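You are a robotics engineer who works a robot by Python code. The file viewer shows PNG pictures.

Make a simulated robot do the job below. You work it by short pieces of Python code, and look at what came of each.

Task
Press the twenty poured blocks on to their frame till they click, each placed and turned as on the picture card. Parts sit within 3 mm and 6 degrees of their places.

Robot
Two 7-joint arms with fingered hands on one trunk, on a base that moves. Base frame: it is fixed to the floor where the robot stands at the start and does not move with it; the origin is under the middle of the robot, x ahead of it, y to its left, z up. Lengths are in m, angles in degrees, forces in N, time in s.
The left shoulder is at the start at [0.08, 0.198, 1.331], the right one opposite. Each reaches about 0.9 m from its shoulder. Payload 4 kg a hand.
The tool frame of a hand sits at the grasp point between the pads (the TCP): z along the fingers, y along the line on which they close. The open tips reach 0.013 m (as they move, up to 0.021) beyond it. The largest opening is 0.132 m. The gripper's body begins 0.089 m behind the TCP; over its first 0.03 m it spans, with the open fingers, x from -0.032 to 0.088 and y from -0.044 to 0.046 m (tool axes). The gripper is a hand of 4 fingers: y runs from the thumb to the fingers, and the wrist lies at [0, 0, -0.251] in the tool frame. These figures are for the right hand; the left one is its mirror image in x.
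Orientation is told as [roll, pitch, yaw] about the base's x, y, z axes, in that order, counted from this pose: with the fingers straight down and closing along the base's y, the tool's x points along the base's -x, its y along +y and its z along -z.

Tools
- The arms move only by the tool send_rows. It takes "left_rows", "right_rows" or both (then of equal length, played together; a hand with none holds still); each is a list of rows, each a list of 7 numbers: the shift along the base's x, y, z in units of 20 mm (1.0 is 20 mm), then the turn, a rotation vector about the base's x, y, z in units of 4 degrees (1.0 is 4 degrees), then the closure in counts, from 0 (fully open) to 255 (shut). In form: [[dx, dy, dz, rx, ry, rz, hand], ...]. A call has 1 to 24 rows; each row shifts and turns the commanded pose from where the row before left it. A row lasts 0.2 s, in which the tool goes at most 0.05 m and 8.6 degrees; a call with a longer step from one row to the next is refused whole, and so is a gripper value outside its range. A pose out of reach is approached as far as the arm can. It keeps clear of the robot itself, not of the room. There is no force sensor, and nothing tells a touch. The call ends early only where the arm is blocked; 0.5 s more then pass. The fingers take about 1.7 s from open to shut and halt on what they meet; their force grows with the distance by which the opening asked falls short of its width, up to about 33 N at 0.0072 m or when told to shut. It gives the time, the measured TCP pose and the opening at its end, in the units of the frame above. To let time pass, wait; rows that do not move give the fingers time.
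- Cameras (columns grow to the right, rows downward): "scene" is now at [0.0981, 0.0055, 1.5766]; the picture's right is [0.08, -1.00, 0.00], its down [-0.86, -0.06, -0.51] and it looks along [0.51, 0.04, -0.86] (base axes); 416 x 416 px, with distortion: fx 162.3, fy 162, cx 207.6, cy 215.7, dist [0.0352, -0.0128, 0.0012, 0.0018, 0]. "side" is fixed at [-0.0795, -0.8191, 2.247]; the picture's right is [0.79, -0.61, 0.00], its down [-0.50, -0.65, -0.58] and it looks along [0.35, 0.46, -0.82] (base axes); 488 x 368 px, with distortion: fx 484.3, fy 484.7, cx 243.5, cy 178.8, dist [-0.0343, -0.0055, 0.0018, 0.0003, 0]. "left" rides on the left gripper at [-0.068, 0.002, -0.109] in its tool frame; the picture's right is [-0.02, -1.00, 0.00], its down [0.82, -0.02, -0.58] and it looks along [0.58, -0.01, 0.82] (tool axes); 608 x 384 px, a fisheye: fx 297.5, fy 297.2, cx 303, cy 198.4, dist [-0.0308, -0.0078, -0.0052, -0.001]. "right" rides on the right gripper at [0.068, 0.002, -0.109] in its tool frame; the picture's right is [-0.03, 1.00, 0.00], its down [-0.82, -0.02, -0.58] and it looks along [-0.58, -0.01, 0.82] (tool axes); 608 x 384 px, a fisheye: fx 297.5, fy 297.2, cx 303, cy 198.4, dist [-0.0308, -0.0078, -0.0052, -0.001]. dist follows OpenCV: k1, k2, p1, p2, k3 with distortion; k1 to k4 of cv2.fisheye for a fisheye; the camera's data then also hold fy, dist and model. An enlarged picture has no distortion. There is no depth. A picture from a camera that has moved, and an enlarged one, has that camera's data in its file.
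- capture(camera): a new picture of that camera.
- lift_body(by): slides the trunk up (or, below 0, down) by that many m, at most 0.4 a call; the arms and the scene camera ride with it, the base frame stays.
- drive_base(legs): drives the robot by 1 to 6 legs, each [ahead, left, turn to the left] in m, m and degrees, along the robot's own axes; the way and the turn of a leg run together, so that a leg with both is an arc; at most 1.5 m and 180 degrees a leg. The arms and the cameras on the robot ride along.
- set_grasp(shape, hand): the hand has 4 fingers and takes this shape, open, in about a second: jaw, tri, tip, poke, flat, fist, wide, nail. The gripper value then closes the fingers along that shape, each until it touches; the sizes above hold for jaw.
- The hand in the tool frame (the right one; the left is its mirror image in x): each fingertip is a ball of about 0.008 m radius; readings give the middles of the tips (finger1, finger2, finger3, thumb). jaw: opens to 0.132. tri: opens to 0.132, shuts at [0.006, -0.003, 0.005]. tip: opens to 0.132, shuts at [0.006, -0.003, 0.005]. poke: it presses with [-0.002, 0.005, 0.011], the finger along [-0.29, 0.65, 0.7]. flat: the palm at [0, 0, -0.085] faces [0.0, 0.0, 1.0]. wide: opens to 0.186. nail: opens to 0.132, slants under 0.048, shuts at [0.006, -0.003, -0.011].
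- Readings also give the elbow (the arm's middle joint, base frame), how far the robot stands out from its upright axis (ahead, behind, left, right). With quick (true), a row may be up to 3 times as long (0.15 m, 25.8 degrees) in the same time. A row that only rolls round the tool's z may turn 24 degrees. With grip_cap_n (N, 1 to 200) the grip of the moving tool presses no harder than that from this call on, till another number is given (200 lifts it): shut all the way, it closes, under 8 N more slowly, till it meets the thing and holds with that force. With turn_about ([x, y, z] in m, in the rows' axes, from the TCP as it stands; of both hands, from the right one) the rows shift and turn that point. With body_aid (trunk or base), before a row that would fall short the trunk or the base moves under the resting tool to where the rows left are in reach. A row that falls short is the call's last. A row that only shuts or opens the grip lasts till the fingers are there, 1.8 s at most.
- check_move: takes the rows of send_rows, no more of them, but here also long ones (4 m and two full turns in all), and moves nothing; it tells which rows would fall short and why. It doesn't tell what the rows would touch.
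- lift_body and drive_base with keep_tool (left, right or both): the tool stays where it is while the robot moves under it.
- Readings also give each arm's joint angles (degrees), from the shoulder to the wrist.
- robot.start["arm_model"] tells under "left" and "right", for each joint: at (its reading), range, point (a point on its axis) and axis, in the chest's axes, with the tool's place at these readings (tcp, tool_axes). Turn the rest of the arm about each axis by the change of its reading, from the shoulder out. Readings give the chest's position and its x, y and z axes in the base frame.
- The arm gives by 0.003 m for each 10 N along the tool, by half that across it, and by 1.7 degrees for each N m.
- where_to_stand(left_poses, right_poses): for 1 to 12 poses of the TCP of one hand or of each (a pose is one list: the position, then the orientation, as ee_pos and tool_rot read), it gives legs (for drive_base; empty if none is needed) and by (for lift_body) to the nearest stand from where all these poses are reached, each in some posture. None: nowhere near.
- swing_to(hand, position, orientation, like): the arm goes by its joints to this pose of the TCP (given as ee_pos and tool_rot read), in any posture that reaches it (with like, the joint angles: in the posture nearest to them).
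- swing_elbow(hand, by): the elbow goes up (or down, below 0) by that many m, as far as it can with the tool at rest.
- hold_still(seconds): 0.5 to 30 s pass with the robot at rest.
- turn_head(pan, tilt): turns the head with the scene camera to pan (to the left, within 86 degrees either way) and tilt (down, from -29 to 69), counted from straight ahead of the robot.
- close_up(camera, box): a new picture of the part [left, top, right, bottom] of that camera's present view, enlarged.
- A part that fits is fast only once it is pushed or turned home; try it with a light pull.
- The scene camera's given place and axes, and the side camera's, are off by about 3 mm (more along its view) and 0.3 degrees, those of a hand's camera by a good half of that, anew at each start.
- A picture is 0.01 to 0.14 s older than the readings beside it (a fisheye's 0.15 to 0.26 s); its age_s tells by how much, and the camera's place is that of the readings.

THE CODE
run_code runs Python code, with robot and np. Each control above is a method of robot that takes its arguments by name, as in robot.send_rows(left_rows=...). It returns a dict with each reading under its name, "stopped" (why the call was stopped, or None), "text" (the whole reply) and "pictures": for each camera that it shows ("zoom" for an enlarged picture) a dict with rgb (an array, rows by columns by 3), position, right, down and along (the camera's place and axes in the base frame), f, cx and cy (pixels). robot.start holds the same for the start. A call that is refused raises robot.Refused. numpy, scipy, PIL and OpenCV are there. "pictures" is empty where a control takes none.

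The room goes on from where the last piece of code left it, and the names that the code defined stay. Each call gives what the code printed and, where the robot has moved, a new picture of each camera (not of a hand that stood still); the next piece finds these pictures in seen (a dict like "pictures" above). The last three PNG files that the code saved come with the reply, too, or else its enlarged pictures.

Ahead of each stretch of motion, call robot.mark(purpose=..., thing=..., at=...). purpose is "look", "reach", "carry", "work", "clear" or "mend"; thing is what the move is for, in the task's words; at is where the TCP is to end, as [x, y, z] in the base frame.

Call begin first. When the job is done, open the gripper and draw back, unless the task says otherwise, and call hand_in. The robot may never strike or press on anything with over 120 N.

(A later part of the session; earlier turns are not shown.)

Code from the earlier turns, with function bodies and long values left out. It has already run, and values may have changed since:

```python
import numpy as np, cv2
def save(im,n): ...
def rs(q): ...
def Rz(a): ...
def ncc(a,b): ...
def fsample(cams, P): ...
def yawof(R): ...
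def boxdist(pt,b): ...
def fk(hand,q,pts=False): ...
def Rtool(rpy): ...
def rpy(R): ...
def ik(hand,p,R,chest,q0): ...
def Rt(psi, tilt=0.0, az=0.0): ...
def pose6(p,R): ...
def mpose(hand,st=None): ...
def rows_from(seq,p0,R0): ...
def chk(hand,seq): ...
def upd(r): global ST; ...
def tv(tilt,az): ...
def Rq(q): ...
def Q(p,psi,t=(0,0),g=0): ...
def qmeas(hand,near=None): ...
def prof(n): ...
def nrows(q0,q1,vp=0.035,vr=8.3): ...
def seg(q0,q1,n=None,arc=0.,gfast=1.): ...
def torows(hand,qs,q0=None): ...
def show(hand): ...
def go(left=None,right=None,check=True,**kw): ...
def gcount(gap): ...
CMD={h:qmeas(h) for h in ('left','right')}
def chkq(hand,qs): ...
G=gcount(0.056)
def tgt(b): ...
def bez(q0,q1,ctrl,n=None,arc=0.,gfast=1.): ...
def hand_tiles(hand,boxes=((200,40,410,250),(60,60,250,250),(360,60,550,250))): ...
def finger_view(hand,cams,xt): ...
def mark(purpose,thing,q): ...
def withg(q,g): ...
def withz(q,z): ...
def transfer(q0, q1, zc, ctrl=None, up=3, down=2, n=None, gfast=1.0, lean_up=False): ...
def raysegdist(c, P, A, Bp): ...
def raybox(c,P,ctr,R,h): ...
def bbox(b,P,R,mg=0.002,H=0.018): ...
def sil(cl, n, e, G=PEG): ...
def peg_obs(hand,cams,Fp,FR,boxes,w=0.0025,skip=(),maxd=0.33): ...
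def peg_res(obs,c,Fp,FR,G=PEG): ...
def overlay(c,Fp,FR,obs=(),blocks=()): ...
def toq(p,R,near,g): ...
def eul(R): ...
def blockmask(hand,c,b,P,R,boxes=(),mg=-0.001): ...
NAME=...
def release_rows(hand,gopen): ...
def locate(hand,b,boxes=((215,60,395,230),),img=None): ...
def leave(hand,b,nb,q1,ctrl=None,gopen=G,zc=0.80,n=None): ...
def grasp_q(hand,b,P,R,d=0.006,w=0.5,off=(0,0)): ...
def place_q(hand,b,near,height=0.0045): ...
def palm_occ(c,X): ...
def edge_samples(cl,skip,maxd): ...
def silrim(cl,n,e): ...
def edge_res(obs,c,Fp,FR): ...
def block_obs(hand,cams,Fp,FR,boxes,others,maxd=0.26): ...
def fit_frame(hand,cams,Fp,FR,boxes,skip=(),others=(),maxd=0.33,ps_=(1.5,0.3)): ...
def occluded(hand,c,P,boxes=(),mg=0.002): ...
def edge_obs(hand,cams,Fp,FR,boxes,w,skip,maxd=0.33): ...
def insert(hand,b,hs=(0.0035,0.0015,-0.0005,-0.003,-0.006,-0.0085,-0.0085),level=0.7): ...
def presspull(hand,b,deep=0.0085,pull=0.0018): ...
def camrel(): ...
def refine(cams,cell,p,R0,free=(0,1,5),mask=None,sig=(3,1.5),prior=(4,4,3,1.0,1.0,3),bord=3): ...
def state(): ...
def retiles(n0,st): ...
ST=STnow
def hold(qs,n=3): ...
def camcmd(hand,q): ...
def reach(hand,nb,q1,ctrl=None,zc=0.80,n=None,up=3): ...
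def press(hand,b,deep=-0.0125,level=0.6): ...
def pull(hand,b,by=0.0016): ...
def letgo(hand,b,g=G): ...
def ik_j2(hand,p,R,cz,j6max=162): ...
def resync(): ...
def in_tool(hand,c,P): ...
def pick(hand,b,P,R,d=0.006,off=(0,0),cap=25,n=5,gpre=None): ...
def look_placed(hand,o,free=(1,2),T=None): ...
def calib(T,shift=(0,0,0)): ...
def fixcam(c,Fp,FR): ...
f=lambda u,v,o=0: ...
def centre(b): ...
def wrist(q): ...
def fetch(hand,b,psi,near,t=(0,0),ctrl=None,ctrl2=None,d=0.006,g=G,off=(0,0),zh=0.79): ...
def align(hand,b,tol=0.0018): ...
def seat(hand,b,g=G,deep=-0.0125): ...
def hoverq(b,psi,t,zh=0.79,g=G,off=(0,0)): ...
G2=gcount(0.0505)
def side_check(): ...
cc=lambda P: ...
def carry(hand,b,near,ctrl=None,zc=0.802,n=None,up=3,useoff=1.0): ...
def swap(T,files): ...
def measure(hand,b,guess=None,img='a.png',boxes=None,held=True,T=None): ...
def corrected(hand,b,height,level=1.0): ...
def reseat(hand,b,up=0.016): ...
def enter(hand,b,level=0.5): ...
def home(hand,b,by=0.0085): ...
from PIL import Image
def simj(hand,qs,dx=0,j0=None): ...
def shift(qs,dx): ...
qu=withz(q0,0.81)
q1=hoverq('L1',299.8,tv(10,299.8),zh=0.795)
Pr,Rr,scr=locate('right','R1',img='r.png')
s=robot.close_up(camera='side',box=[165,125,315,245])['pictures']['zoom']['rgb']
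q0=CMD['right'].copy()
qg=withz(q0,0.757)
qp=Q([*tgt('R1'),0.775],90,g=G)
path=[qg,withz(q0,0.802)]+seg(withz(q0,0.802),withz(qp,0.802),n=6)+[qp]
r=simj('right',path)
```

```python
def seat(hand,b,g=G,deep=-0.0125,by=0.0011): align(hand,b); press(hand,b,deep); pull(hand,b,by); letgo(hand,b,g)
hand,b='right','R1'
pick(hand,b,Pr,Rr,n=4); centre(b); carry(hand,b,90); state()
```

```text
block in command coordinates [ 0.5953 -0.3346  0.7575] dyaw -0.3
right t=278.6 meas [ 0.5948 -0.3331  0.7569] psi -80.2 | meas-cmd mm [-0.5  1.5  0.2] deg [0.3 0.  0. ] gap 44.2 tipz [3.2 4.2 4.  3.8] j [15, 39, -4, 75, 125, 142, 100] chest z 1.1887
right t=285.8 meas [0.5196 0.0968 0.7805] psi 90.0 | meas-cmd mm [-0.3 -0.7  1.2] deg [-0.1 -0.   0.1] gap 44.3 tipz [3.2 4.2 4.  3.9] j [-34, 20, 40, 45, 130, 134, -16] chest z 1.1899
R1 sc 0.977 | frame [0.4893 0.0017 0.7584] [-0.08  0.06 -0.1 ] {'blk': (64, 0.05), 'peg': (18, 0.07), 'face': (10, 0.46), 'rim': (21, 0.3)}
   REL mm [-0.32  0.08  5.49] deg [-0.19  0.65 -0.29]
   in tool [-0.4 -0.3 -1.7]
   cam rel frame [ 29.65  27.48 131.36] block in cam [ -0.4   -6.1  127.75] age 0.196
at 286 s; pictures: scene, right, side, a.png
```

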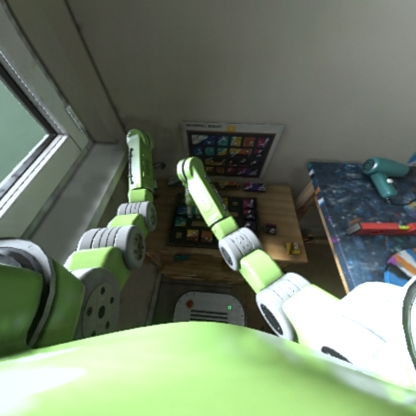

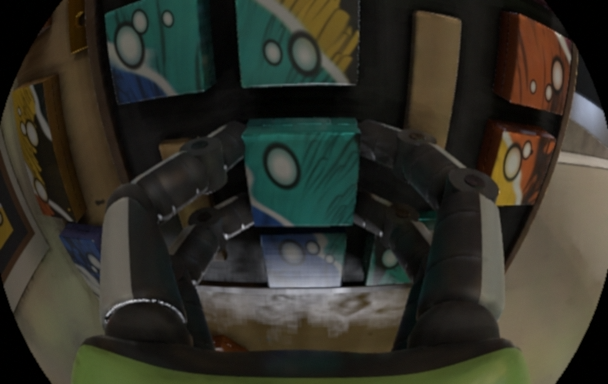

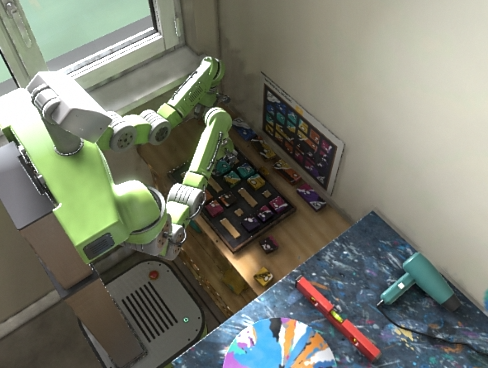

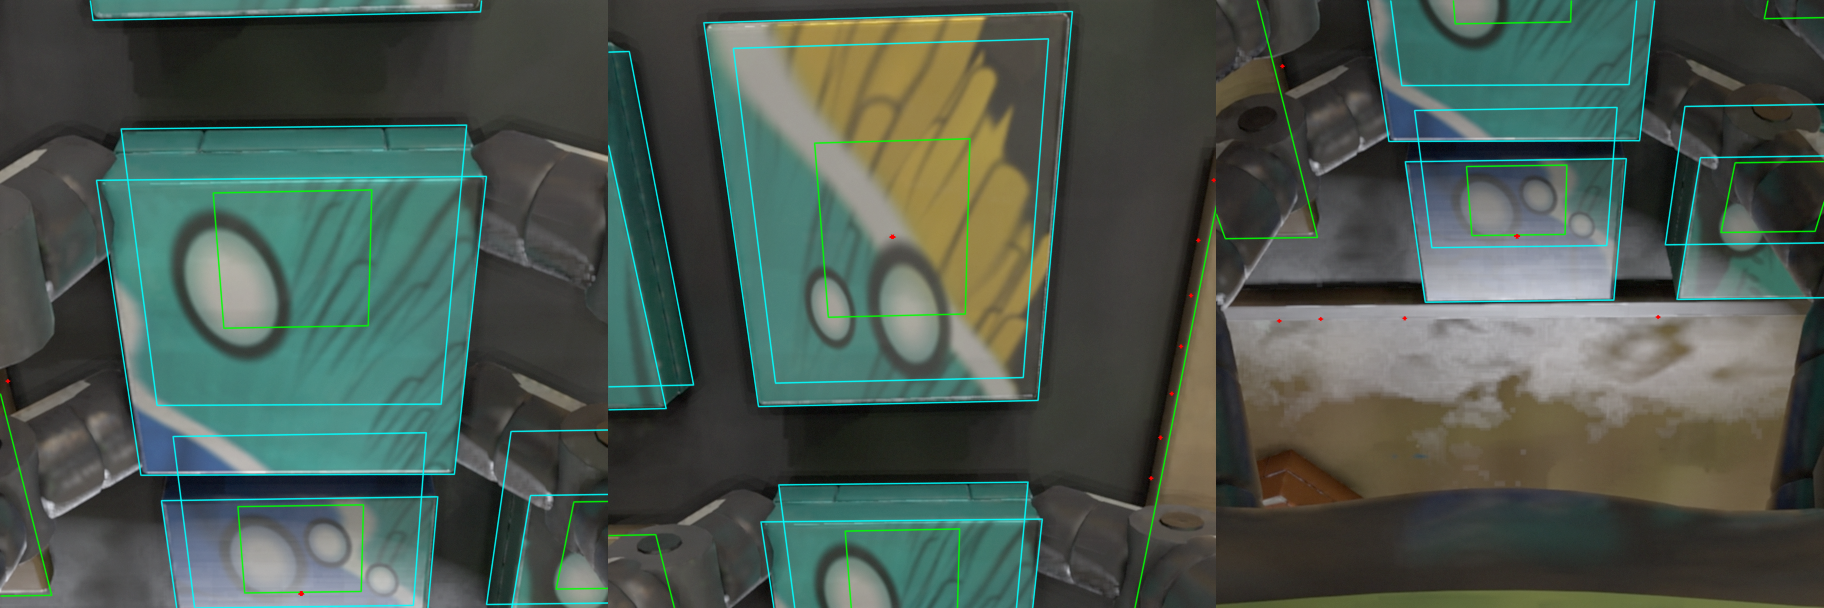

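```python
seat(hand,b); state()
```

```text
right t=287.7 meas [0.5196 0.0987 0.767 ] psi 90.1 | meas-cmd mm [-0.5  1.3  5.7] deg [-0.3 -0.1 -0.1] gap 44.6 tipz [3.2 4.2 4.  3.9] j [-34, 21, 38, 46, 132, 131, -14] chest z 1.1902
R1 sc 0.977 | frame [0.4879 0.0012 0.7587] [-0.05  0.15 -0.06] {'blk': (56, 0.04), 'peg': (16, 0.05), 'face': (8, 0.32), 'rim': (22, 0.26)}
   REL mm [ 0.17 -0.26 -6.6 ] deg [-0.08  0.13 -0.24]
right t=288.8 meas [0.5207 0.0976 0.7667] psi 90.1 | meas-cmd mm [ 0.6  0.2 -1.1] deg [-0.3 -0.1  0.2] gap 44.4 tipz [3.2 4.2 4.  3.9] j [-34, 20, 38, 46, 132, 132, -14] chest z 1.1909
R1 sc 0.977 | frame [0.4897 0.0029 0.7583] [ 0.01  0.03 -0.13] {'blk': (56, 0.02), 'peg': (15, 0.06), 'face': (7, 0.26), 'rim': (21, 0.28)}
   REL mm [ 0.15 -0.33 -6.43] deg [-0.13  0.27 -0.28]
right t=290.3 meas [0.521  0.0975 0.769 ] psi 90.1 | meas-cmd mm [0.9 0.1 1.2] deg [-0.3 -0.1  0.1] gap 55.7 tipz [5.1 5.2 4.8 4.3] j [-34, 20, 38, 46, 132, 132, -14] chest z 1.1909
R1 sc 0.978 | frame [0.4896 0.0024 0.7581] [-0.02  0.08 -0.07] {'blk': (56, 0.02), 'peg': (16, 0.03), 'face': (8, 0.44), 'rim': (20, 0.33)}
   REL mm [ 0.17 -0.25 -6.58] deg [-0.12  0.17 -0.27]
== R1 pressed -6.60 pulled -6.43 free -6.58 spring 0.80
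   cam rel frame [ 29.52  27.09 120.16] block in cam [ 1.0000e-02 -6.5500e+00  1.2848e+02] age 0.196
at 290 s; pictures: scene, right, side, a.png
```

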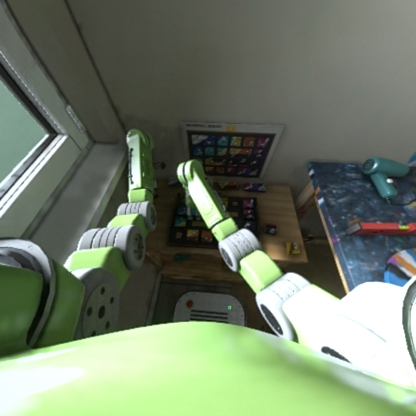

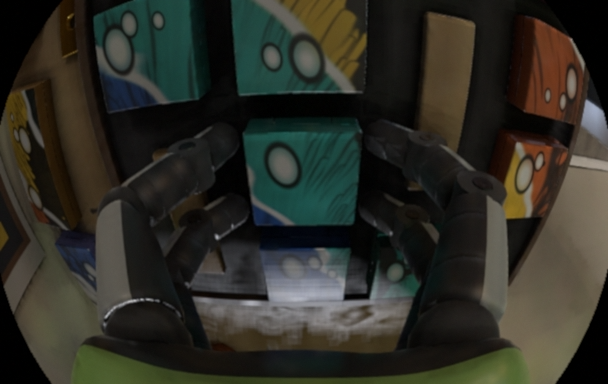

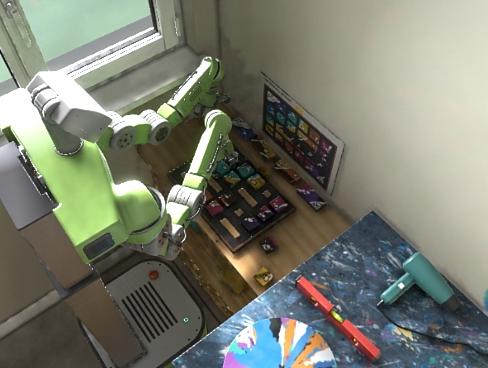

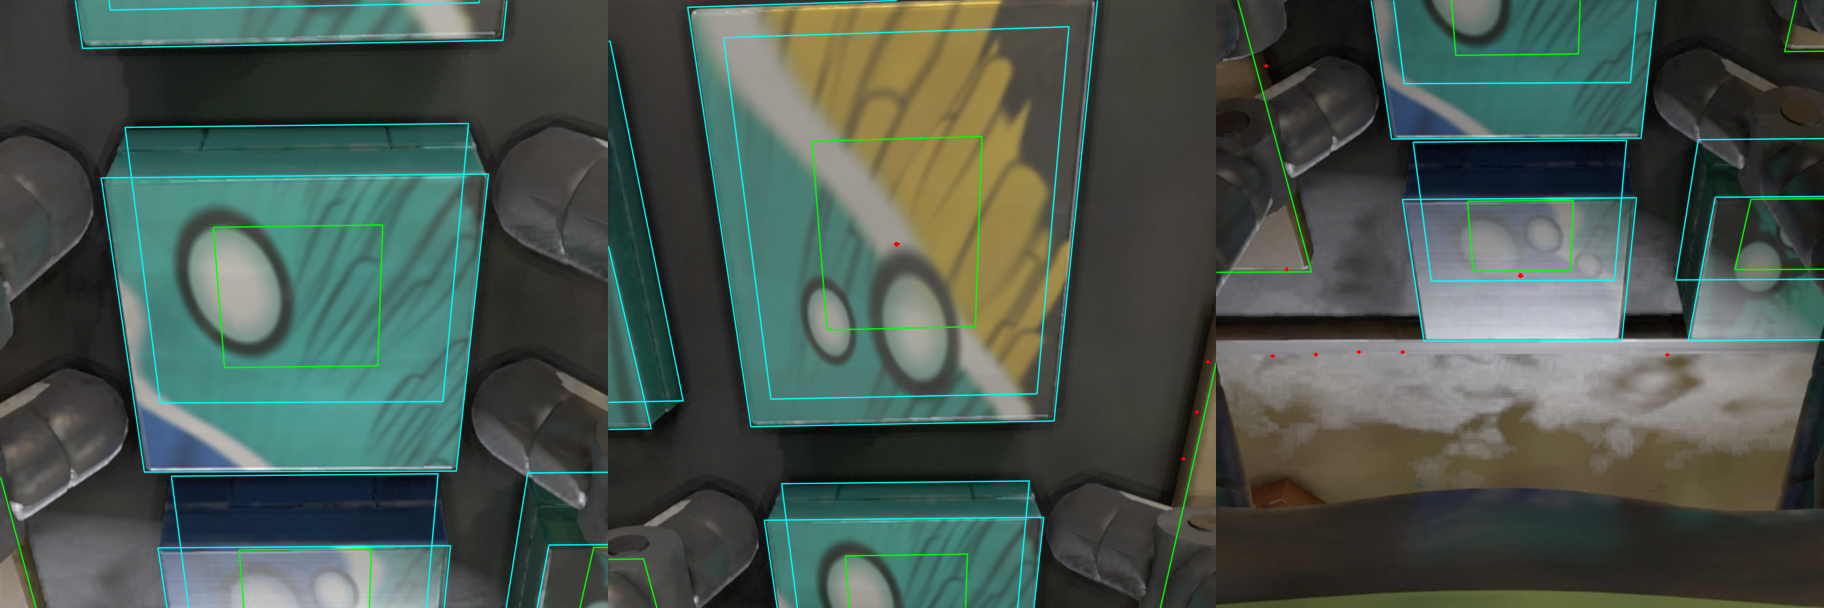

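```python
hand,b='right','R4'
q1=hoverq(b,82.3,(0,0)); qp=Q([*tgt(b),0.775],-90,g=G)
path=seg(withz(CMD[hand],0.8),withz(q1,0.8),n=4)+[withz(q1,0.757),withz(q1,0.8)]+seg(withz(q1,0.8),withz(qp,0.8),n=6)+[qp]
t=chkq(hand,path); print(t); r=simj(hand,path); print(r[4][0].round(),r[-1][0].round())
assert 'every' in t
fetch(hand,b,82.3,-90); state()
```

```text
every row is in reach
[  9. -23.  70.  61. 127. 138. -54.] [-15. -13.  53.  76. 111. 158. 126.]
right t=294.8 meas [ 0.4614 -0.2548  0.7903] psi 82.0 | meas-cmd mm [0.7 1.4 0.3] deg [-0.3 -0.3  0.1] gap 55.1 tipz [5.1 5.2 5.9 5.4] j [9, -23, 75, 60, 121, 147, -60] chest z 1.1903
R4 at [ 0.4607 -0.2558  0.7574] d [0.  0.4] yaw 172.1 (172.3) sc 0.987
   block in command coordinates [ 0.4592 -0.2564  0.7566] dyaw 0.2
right t=297.0 meas [ 0.459  -0.2552  0.7558] psi 82.0 | meas-cmd mm [-0.2  1.2 -0.2] deg [-0.5 -0.3  0.1] gap 43.2 tipz [5.  5.1 4.9 5.3] j [9, -22, 68, 64, 126, 140, -55] chest z 1.1903
right t=303.5 meas [ 0.4578 -0.0933  0.7791] psi -89.7 | meas-cmd mm [1.6 0.6 0.5] deg [ 0.3 -0.1 -0.1] gap 43.0 tipz [5.  5.1 5.3 5.3] j [-15, -20, 68, 63, 121, 146, 136] chest z 1.1917
R4 sc 0.991 | frame [0.4881 0.001  0.7584] [-0.04 -0.08  0.02] {'blk': (56, 0.06), 'peg': (25, 0.03), 'face': (16, 0.1), 'rim': (26, 0.19)}
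   REL mm [2.41 2.67 5.25] deg [-0.13  0.47 -0.1 ]
   in tool [ 0.9  0.2 -2.7]
   cam rel frame [-28.32 -25.78 130.1 ] block in cam [  0.43  -6.67 126.21] age 0.214
at 303 s; pictures: scene, right, side, a.png
```

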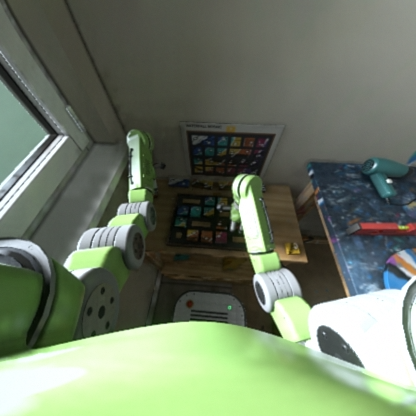

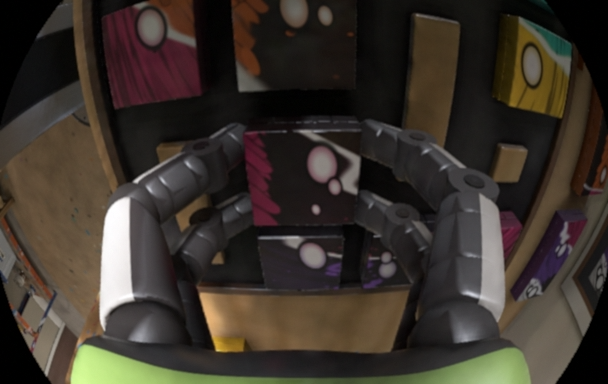

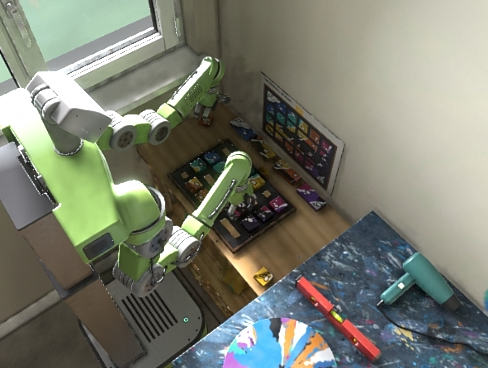

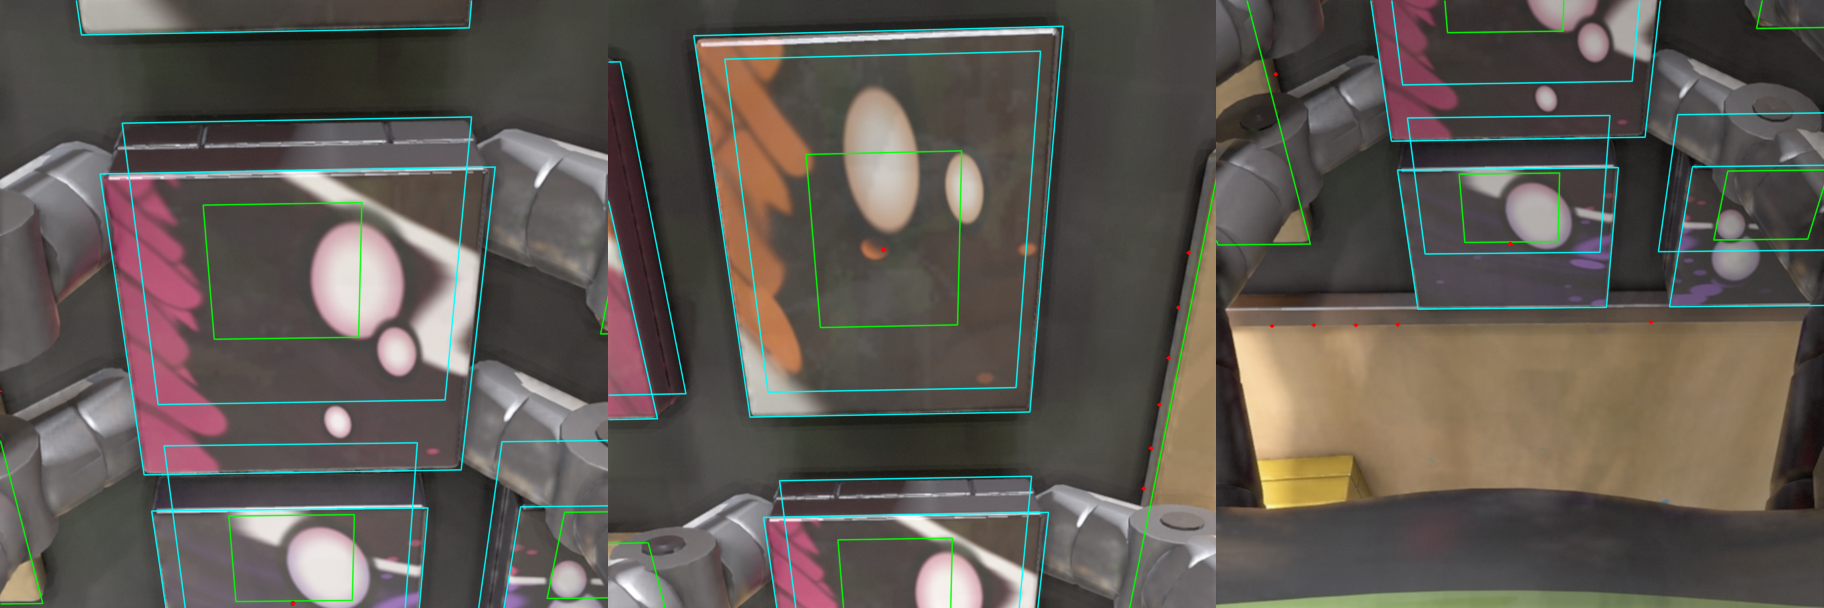

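```python
seat(hand,b); state()
```

```text
right t=304.6 meas [ 0.4563 -0.0961  0.7751] psi -89.9 | meas-cmd mm [ 2.6  0.5 -0.3] deg [-0.  -0.3  0.2] gap 43.0 tipz [5.  5.1 5.3 5.3] j [-15, -21, 68, 65, 122, 146, 137] chest z 1.1917
R4 sc 0.991 | frame [0.4893 0.0013 0.7581] [-0.13 -0.19 -0.09] {'blk': (56, 0.06), 'peg': (25, 0.01), 'face': (19, 0.13), 'rim': (25, 0.19)}
   REL mm [-0.39 -0.48  1.44] deg [-0.29  0.47 -0.55]
right t=306.1 meas [ 0.4559 -0.0952  0.7675] psi -89.5 | meas-cmd mm [1.8 1.  6.1] deg [-0.2 -0.1 -0.2] gap 43.3 tipz [3.7 3.9 3.8 5.3] j [-15, -20, 65, 66, 124, 143, 138] chest z 1.1923
R4 sc 0.991 | frame [0.489  0.0019 0.7573] [ 0.09 -0.06 -0.09] {'blk': (48, 0.08), 'peg': (24, 0.02), 'face': (14, 0.15), 'rim': (24, 0.22)}
   REL mm [ 0.17  0.58 -6.09] deg [ 0.25 -0.18  0.1 ]
right t=307.2 meas [ 0.4549 -0.095   0.7669] psi -89.6 | meas-cmd mm [ 0.8  1.2 -1.6] deg [-0.3 -0.1  0.1] gap 43.2 tipz [3.7 5.3 4.3 5.3] j [-15, -20, 65, 66, 123, 144, 138] chest z 1.1923
R4 sc 0.991 | frame [0.4888 0.0015 0.7577] [-0.02 -0.1  -0.18] {'blk': (48, 0.08), 'peg': (24, 0.02), 'face': (13, 0.16), 'rim': (24, 0.19)}
   REL mm [ 0.1   0.61 -6.01] deg [0.4  0.03 0.08]
right t=308.4 meas [ 0.4553 -0.0954  0.7687] psi -89.6 | meas-cmd mm [1.2 0.8 0.2] deg [-0.3 -0.2 -0. ] gap 55.6 tipz [4.9 5.4 4.7 5.5] j [-15, -20, 66, 66, 123, 144, 138] chest z 1.1923
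R4 sc 0.991 | frame [0.4888 0.002  0.7568] [-0.1  -0.22 -0.05] {'blk': (48, 0.06), 'peg': (23, 0.01), 'face': (14, 0.16), 'rim': (24, 0.22)}
   REL mm [ 0.11  0.65 -6.04] deg [ 0.42 -0.    0.08]
== R4 pressed -6.09 pulled -6.01 free -6.04 spring 1.26
   cam rel frame [-32.05 -28.52 120.37] block in cam [  0.15  -7.88 127.19] age 0.198
at 308 s; pictures: scene, right, side, a.png
```

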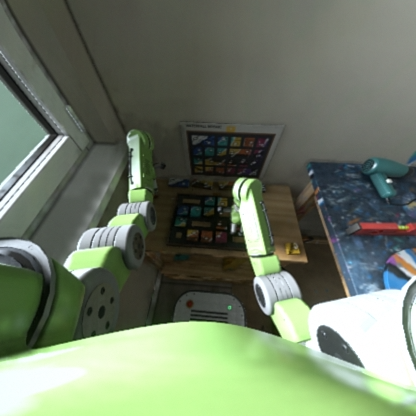

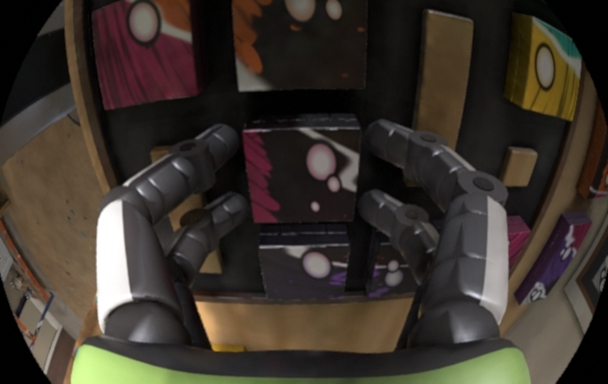

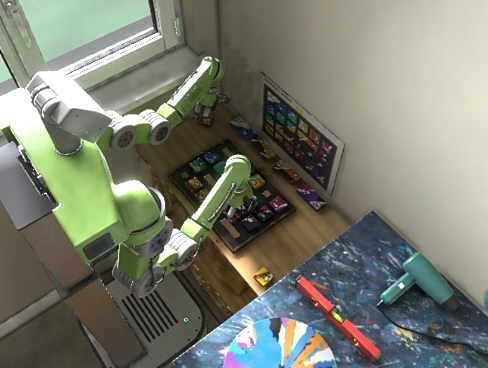

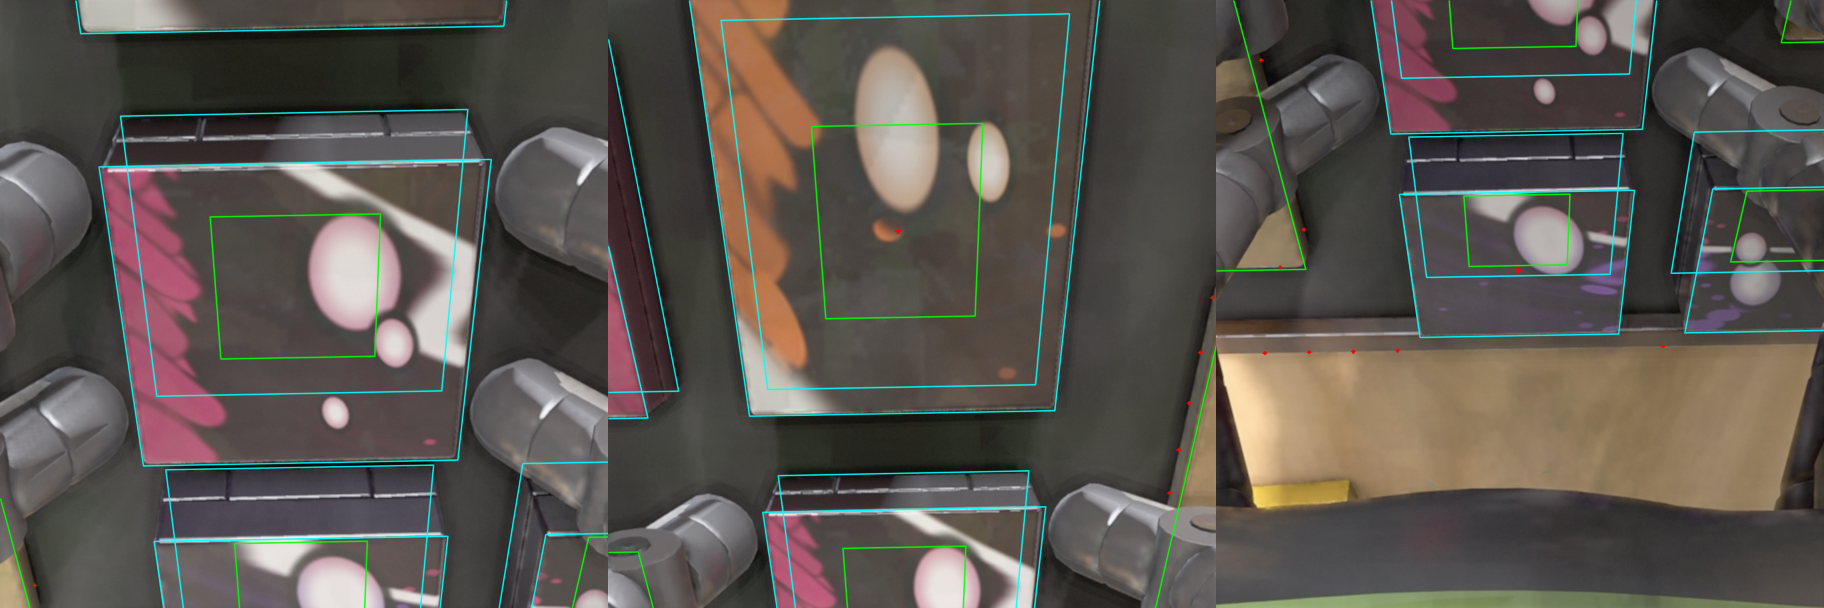

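```python
qw=Q([0.51,-0.31,0.81],-35,g=G); mark('clear',NAME['R4'],qw)
go(right=transfer(CMD['right'].copy(),qw,0.81,down=0))
hand,b='left','L1'
P,R,sc=locate(hand,b); assert sc>0.85
pick(hand,b,P,R,n=4); centre(b)
q0=CMD[hand].copy(); q1=place_q(hand,b,270); path=transfer(q0,q1,0.802); print(q1.round(3)); print(chkq(hand,path[:24]))
```

```text
right t=311.1 meas [ 0.5113 -0.3093  0.81  ] psi -35.0 | meas-cmd mm [1.3 0.7 0. ] deg [-0.   0.2 -0.1] gap 55.9 tipz [4.9 5.4 4.5 5.5] j [15, -10, 81, 36, 129, 137, 58] chest z 1.1910
L1 at [0.6181 0.3445 0.7587] d [-1.  -0.9] yaw 29.9 (29.8) sc 0.971
   block in command coordinates [0.6192 0.3452 0.7581] dyaw 0.0
left t=313.3 meas [0.6194 0.3441 0.7575] psi 300.1 | meas-cmd mm [-0.2 -0.3  0.4] deg [-0.1 -0.  -0.1] gap 44.1 tipz [5.3 4.7 4.4 5. ] j [11, 50, -10, 63, 121, 133, 147] chest z 1.1910
[ 5.85000e-01 -9.50000e-02  7.80000e-01  2.70245e+02  1.01000e+01
 -6.40000e-02  2.55000e+02]
every row is in reach
at 313 s; pictures: scene, right, left, side, 1244_zoom.png
```

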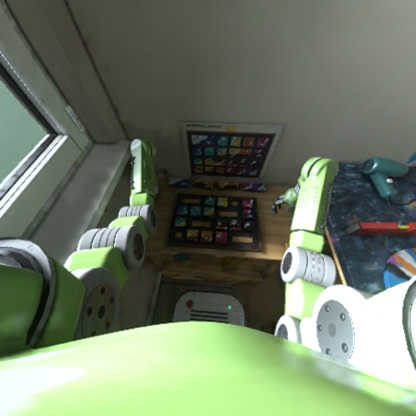

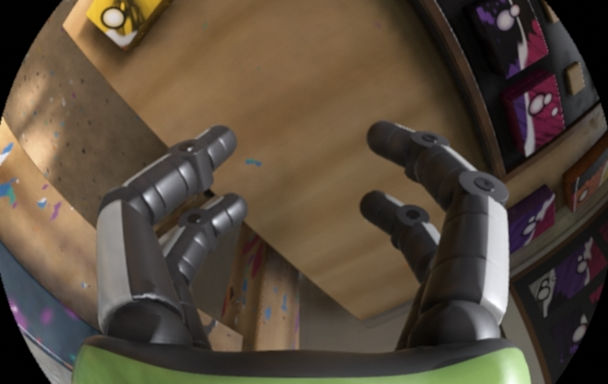

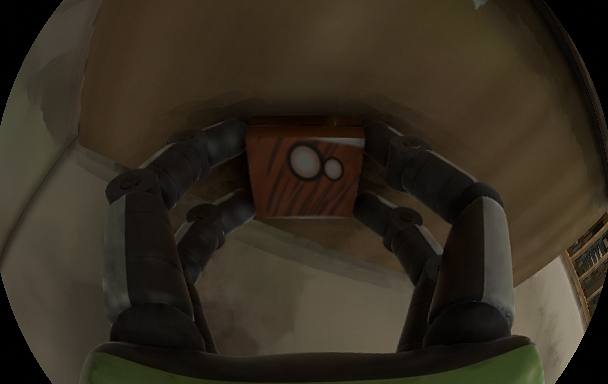

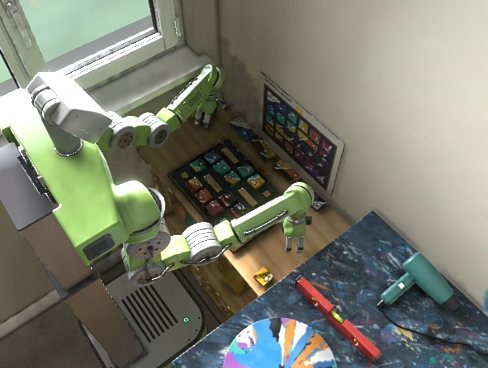

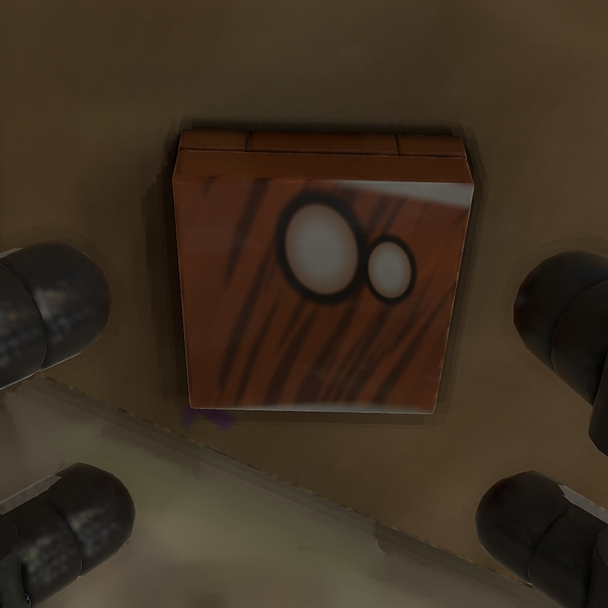

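```python
carry(hand,b,270); state()
```

```text
left t=318.2 meas [ 0.5841 -0.0953  0.7805] psi 270.2 | meas-cmd mm [-1.  -0.5  0.8] deg [-0.  -0.2  0.1] gap 42.0 tipz [4.2 5.7 5.  3.8] j [-34, 60, -11, 48, 125, 129, 166] chest z 1.1902
L1 sc 0.955 | frame [0.4861 0.0032 0.7598] [ 0.12 -0.1   0.03] {'blk': (48, 0.07), 'peg': (27, 0.02), 'face': (2, 0.86), 'rim': (40, 0.13)}
   REL mm [ 1.88 -1.41  5.43] deg [0.3  0.27 1.11]
   in tool [ 1.4  1.2 -1. ]
   cam rel frame [ 100.62 -184.59  118.6 ] block in cam [  0.48  -5.94 128.89] age 0.183
at 318 s; pictures: scene, left, side, a.png
```

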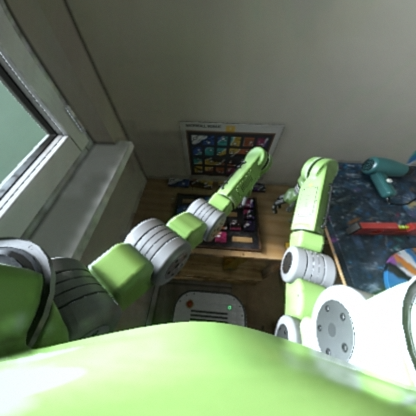

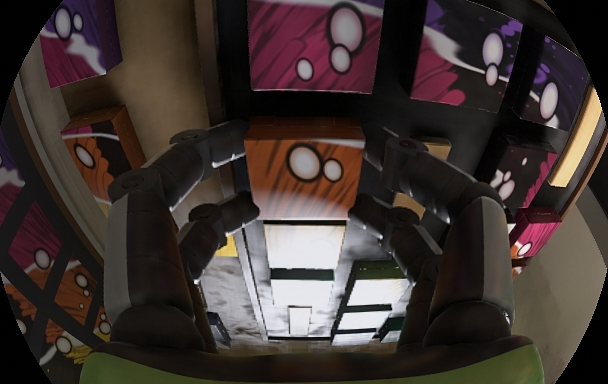

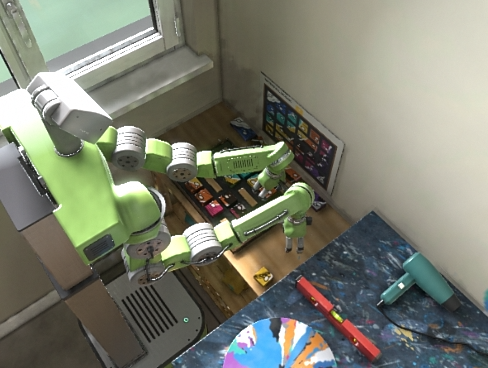

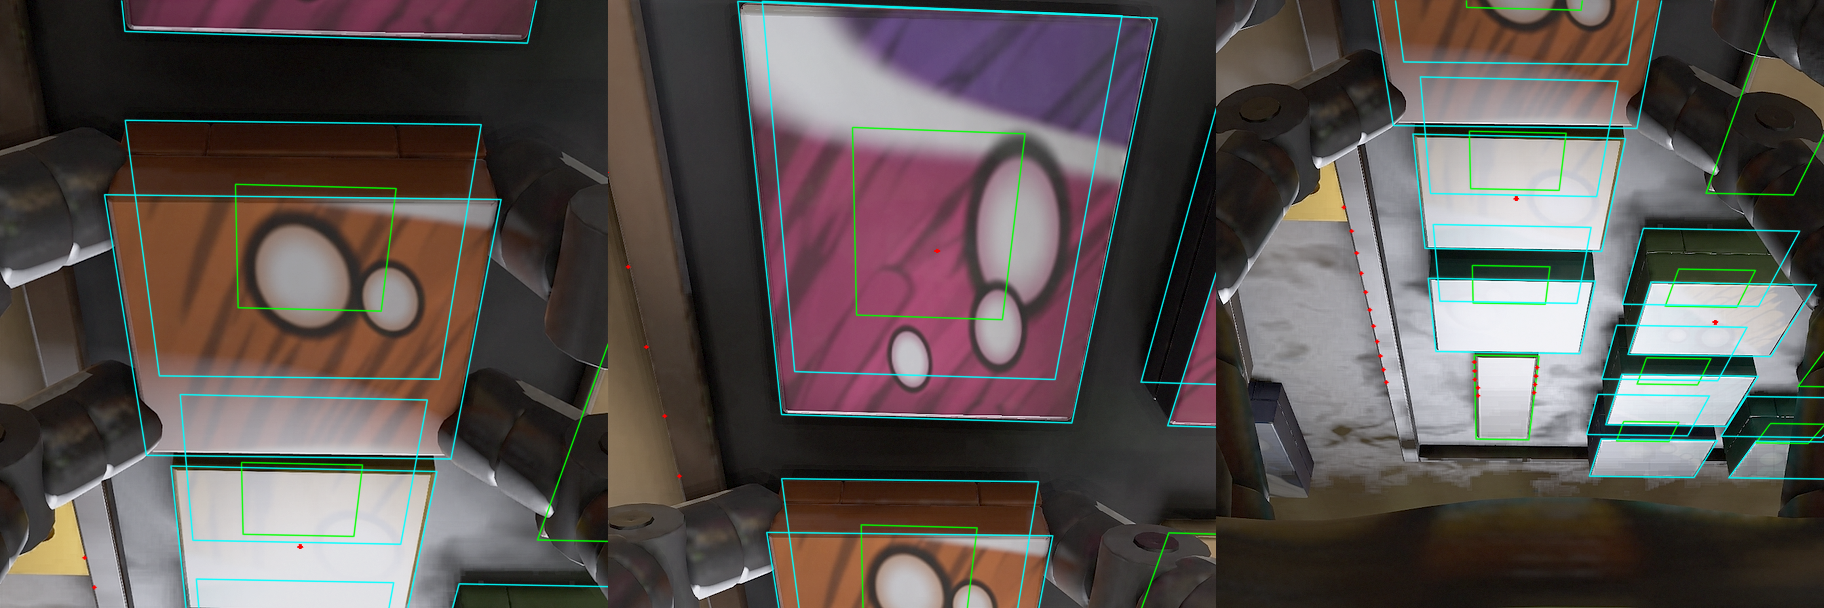

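```python
align(hand,b); state(); press(hand,b); state()
```

```text
left t=319.3 meas [ 0.5827 -0.0943  0.7777] psi 269.2 | meas-cmd mm [-0.5 -0.9  1.5] deg [0.1 0.2 0.3] gap 42.0 tipz [4.2 5.7 5.  3.8] j [-34, 60, -11, 49, 125, 129, 165] chest z 1.1902
L1 sc 0.954 | frame [0.4857 0.0022 0.759 ] [ 0.06 -0.01 -0.01] {'blk': (40, 0.05), 'peg': (22, 0.01), 'face': (4, 0.19), 'rim': (40, 0.15)}
   REL mm [0.21 0.89 2.09] deg [0.56 0.27 0.01]
   cam rel frame [  97.3  -182.59  115.1 ] block in cam [  0.48  -5.94 128.9 ] age 0.183
left t=320.9 meas [ 0.5817 -0.0939  0.7691] psi 269.3 | meas-cmd mm [-1.2  0.2  7.4] deg [ 0.1 -0.3  0.1] gap 42.9 tipz [3.4 5.2 5.  3.8] j [-34, 60, -12, 48, 128, 126, 168] chest z 1.1904
L1 sc 0.954 | frame [0.4854 0.0011 0.7583] [-0.03 -0.06  0.1 ] {'blk': (40, 0.08), 'peg': (21, 0.02), 'face': (2, 0.63), 'rim': (35, 0.15)}
   REL mm [ 0.01 -0.14 -6.37] deg [ 0.25 -0.17  0.12]
   cam rel frame [  96.73 -182.44  107.47] block in cam [  0.84  -5.74 128.78] age 0.183
at 321 s; pictures: scene, left, side, a.png
```

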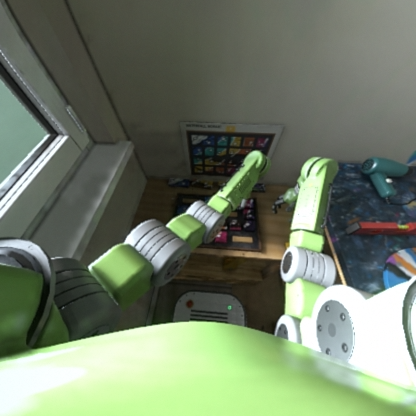

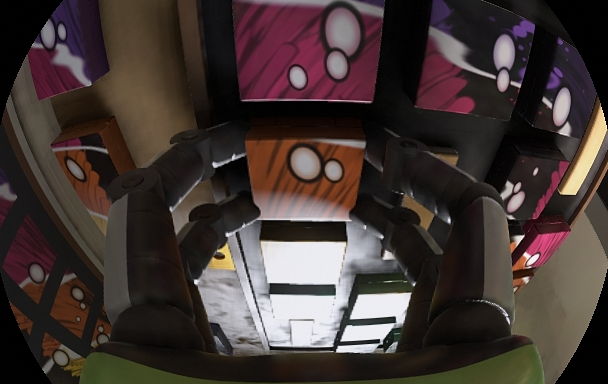

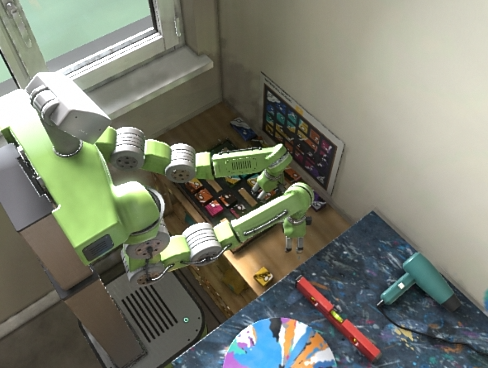

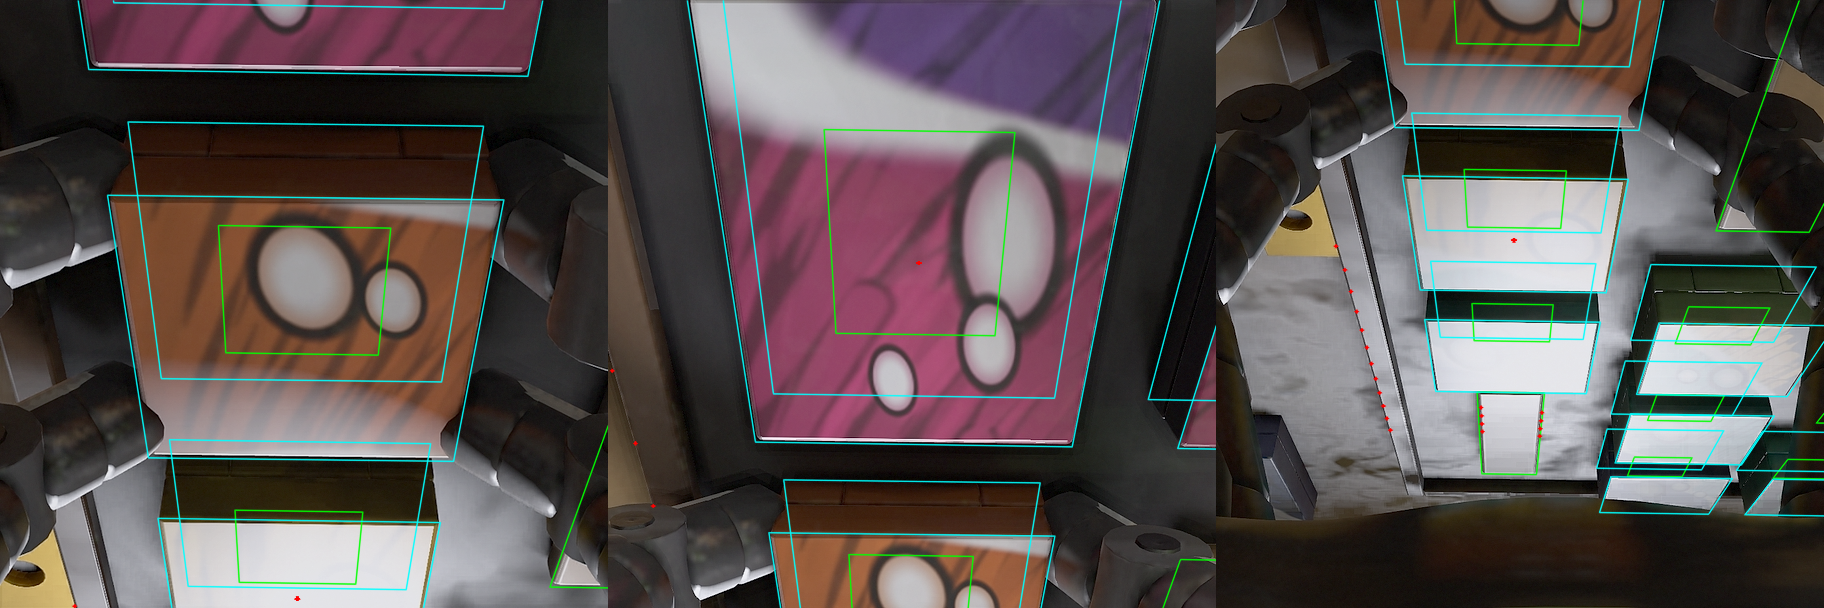

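```python
pull(hand,b,0.0011); state(); letgo(hand,b,G2); state()
```

```text
left t=322.4 meas [ 0.5815 -0.0938  0.7695] psi 269.3 | meas-cmd mm [-1.4  0.3  0.3] deg [0.1 0.  0.2] gap 42.7 tipz [3.4 5.2 5.  3.6] j [-34, 59, -11, 49, 126, 127, 167] chest z 1.1901
L1 sc 0.953 | frame [0.4857 0.003  0.7591] [-0.08  0.06  0.  ] {'blk': (32, 0.07), 'peg': (21, 0.04), 'face': (1, 0.82), 'rim': (34, 0.11)}
   REL mm [ 0.12  0.   -6.05] deg [ 0.52 -0.28  0.12]
   cam rel frame [  96.61 -182.96  107.5 ] block in cam [  0.71  -6.06 128.94] age 0.166
left t=323.7 meas [ 0.5823 -0.0941  0.7698] psi 269.3 | meas-cmd mm [-0.6  0.   0.6] deg [ 0.1 -0.1  0.1] gap 50.1 tipz [4.8 4.7 5.  4.6] j [-34, 59, -11, 50, 126, 127, 166] chest z 1.1901
L1 sc 0.955 | frame [0.4857 0.0018 0.7585] [ 0.08 -0.01  0.07] {'blk': (40, 0.07), 'peg': (20, 0.02), 'face': (1, 0.24), 'rim': (36, 0.14)}
   REL mm [ 0.01 -0.12 -6.36] deg [ 0.37 -0.25  0.11]
== L1 pressed -6.37 pulled -6.05 free -6.36 spring 1.03
   cam rel frame [  96.54 -182.51  108.53] block in cam [  0.89  -7.07 129.54] age 0.166
at 324 s; pictures: scene, left, side, a.png
```

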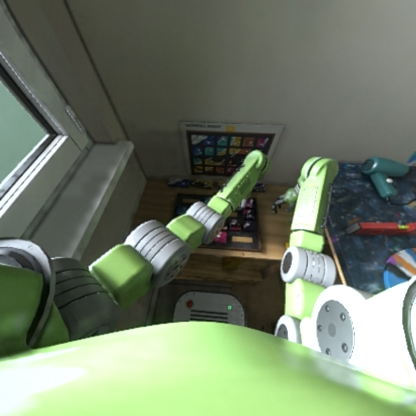

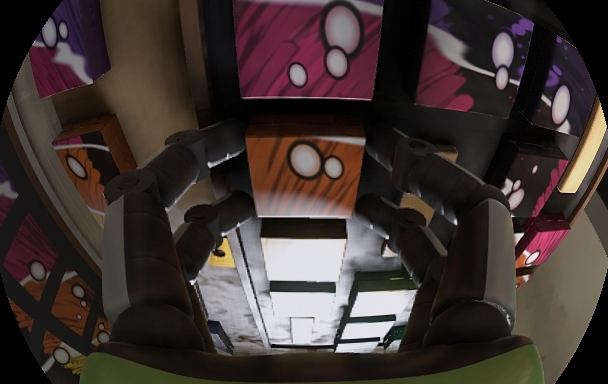

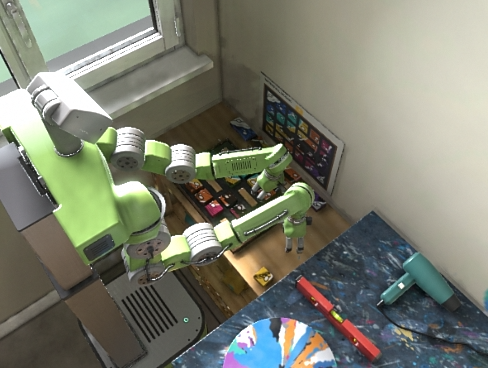

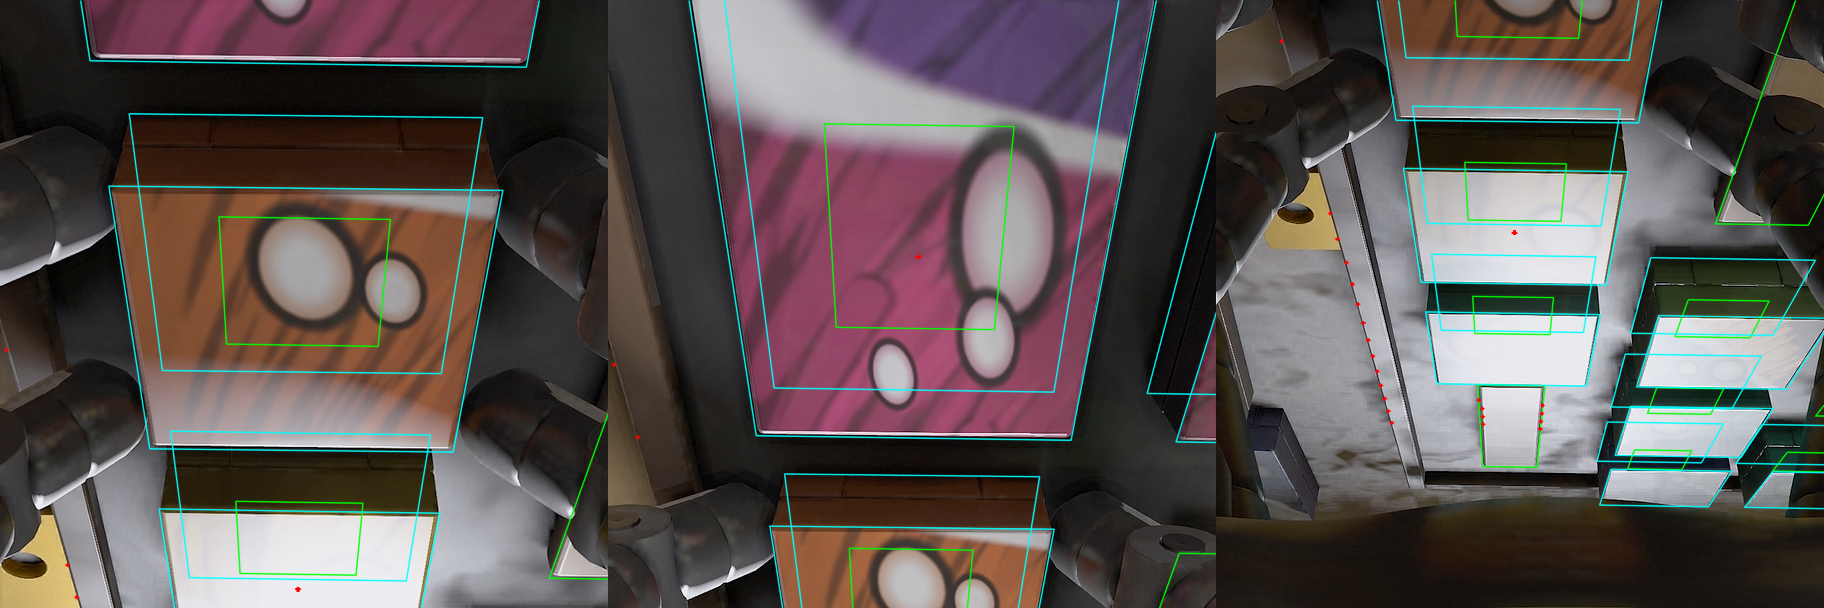

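```python
hand,b='left','F1'
LEAN=5.5
q1=hoverq(b,178.3,tv(LEAN,178.3),zh=0.788,g=gcount(0.120),off=(-0.001,0.003))
path=transfer(CMD[hand].copy(),q1,0.803,ctrl=(0.60,0.16),down=1)
def xmax(q):
    C=np.array([[sx*0.035,sy*0.084,z] for sx in(-1,1) for sy in(-1,1) for z in(0.005,-0.07)]); return max((q[:3]+C@Rq(q).T)[:,0].max(),wrist(q)[0]+0.05)
print(len(path),max(xmax(q) for q in path))
qg=withz(q1,0.758); qp=Q([*tgt(b),0.775],180,tv(LEAN,180),g=q1[6])
t=chkq(hand,path[::2]+[q1,qg,withz(q1,0.8),withz(qp,0.8),qp]); print(t); assert 'every' in t
mark('reach',NAME[b],q1); go(left=hold(path,2))
T=hand_tiles(hand,((160,40,450,240),(360,60,520,220),(90,60,250,220)))
save(np.hstack([t['rgb'][:419] for t in T]),'b.png')
```

```text
18 0.7473096680135795
every row is in reach
left t=328.4 meas [0.7087 0.2178 0.7893] psi 178.2 | meas-cmd mm [-0.8 -0.1  1.3] deg [-0.1 -0.2  0. ] gap 120.2 tipz [4.7 5.3 6.  5.6] j [2, 57, -4, 47, 142, 116, 48] chest z 1.1917
at 328 s; pictures: scene, left, side, b.png
```

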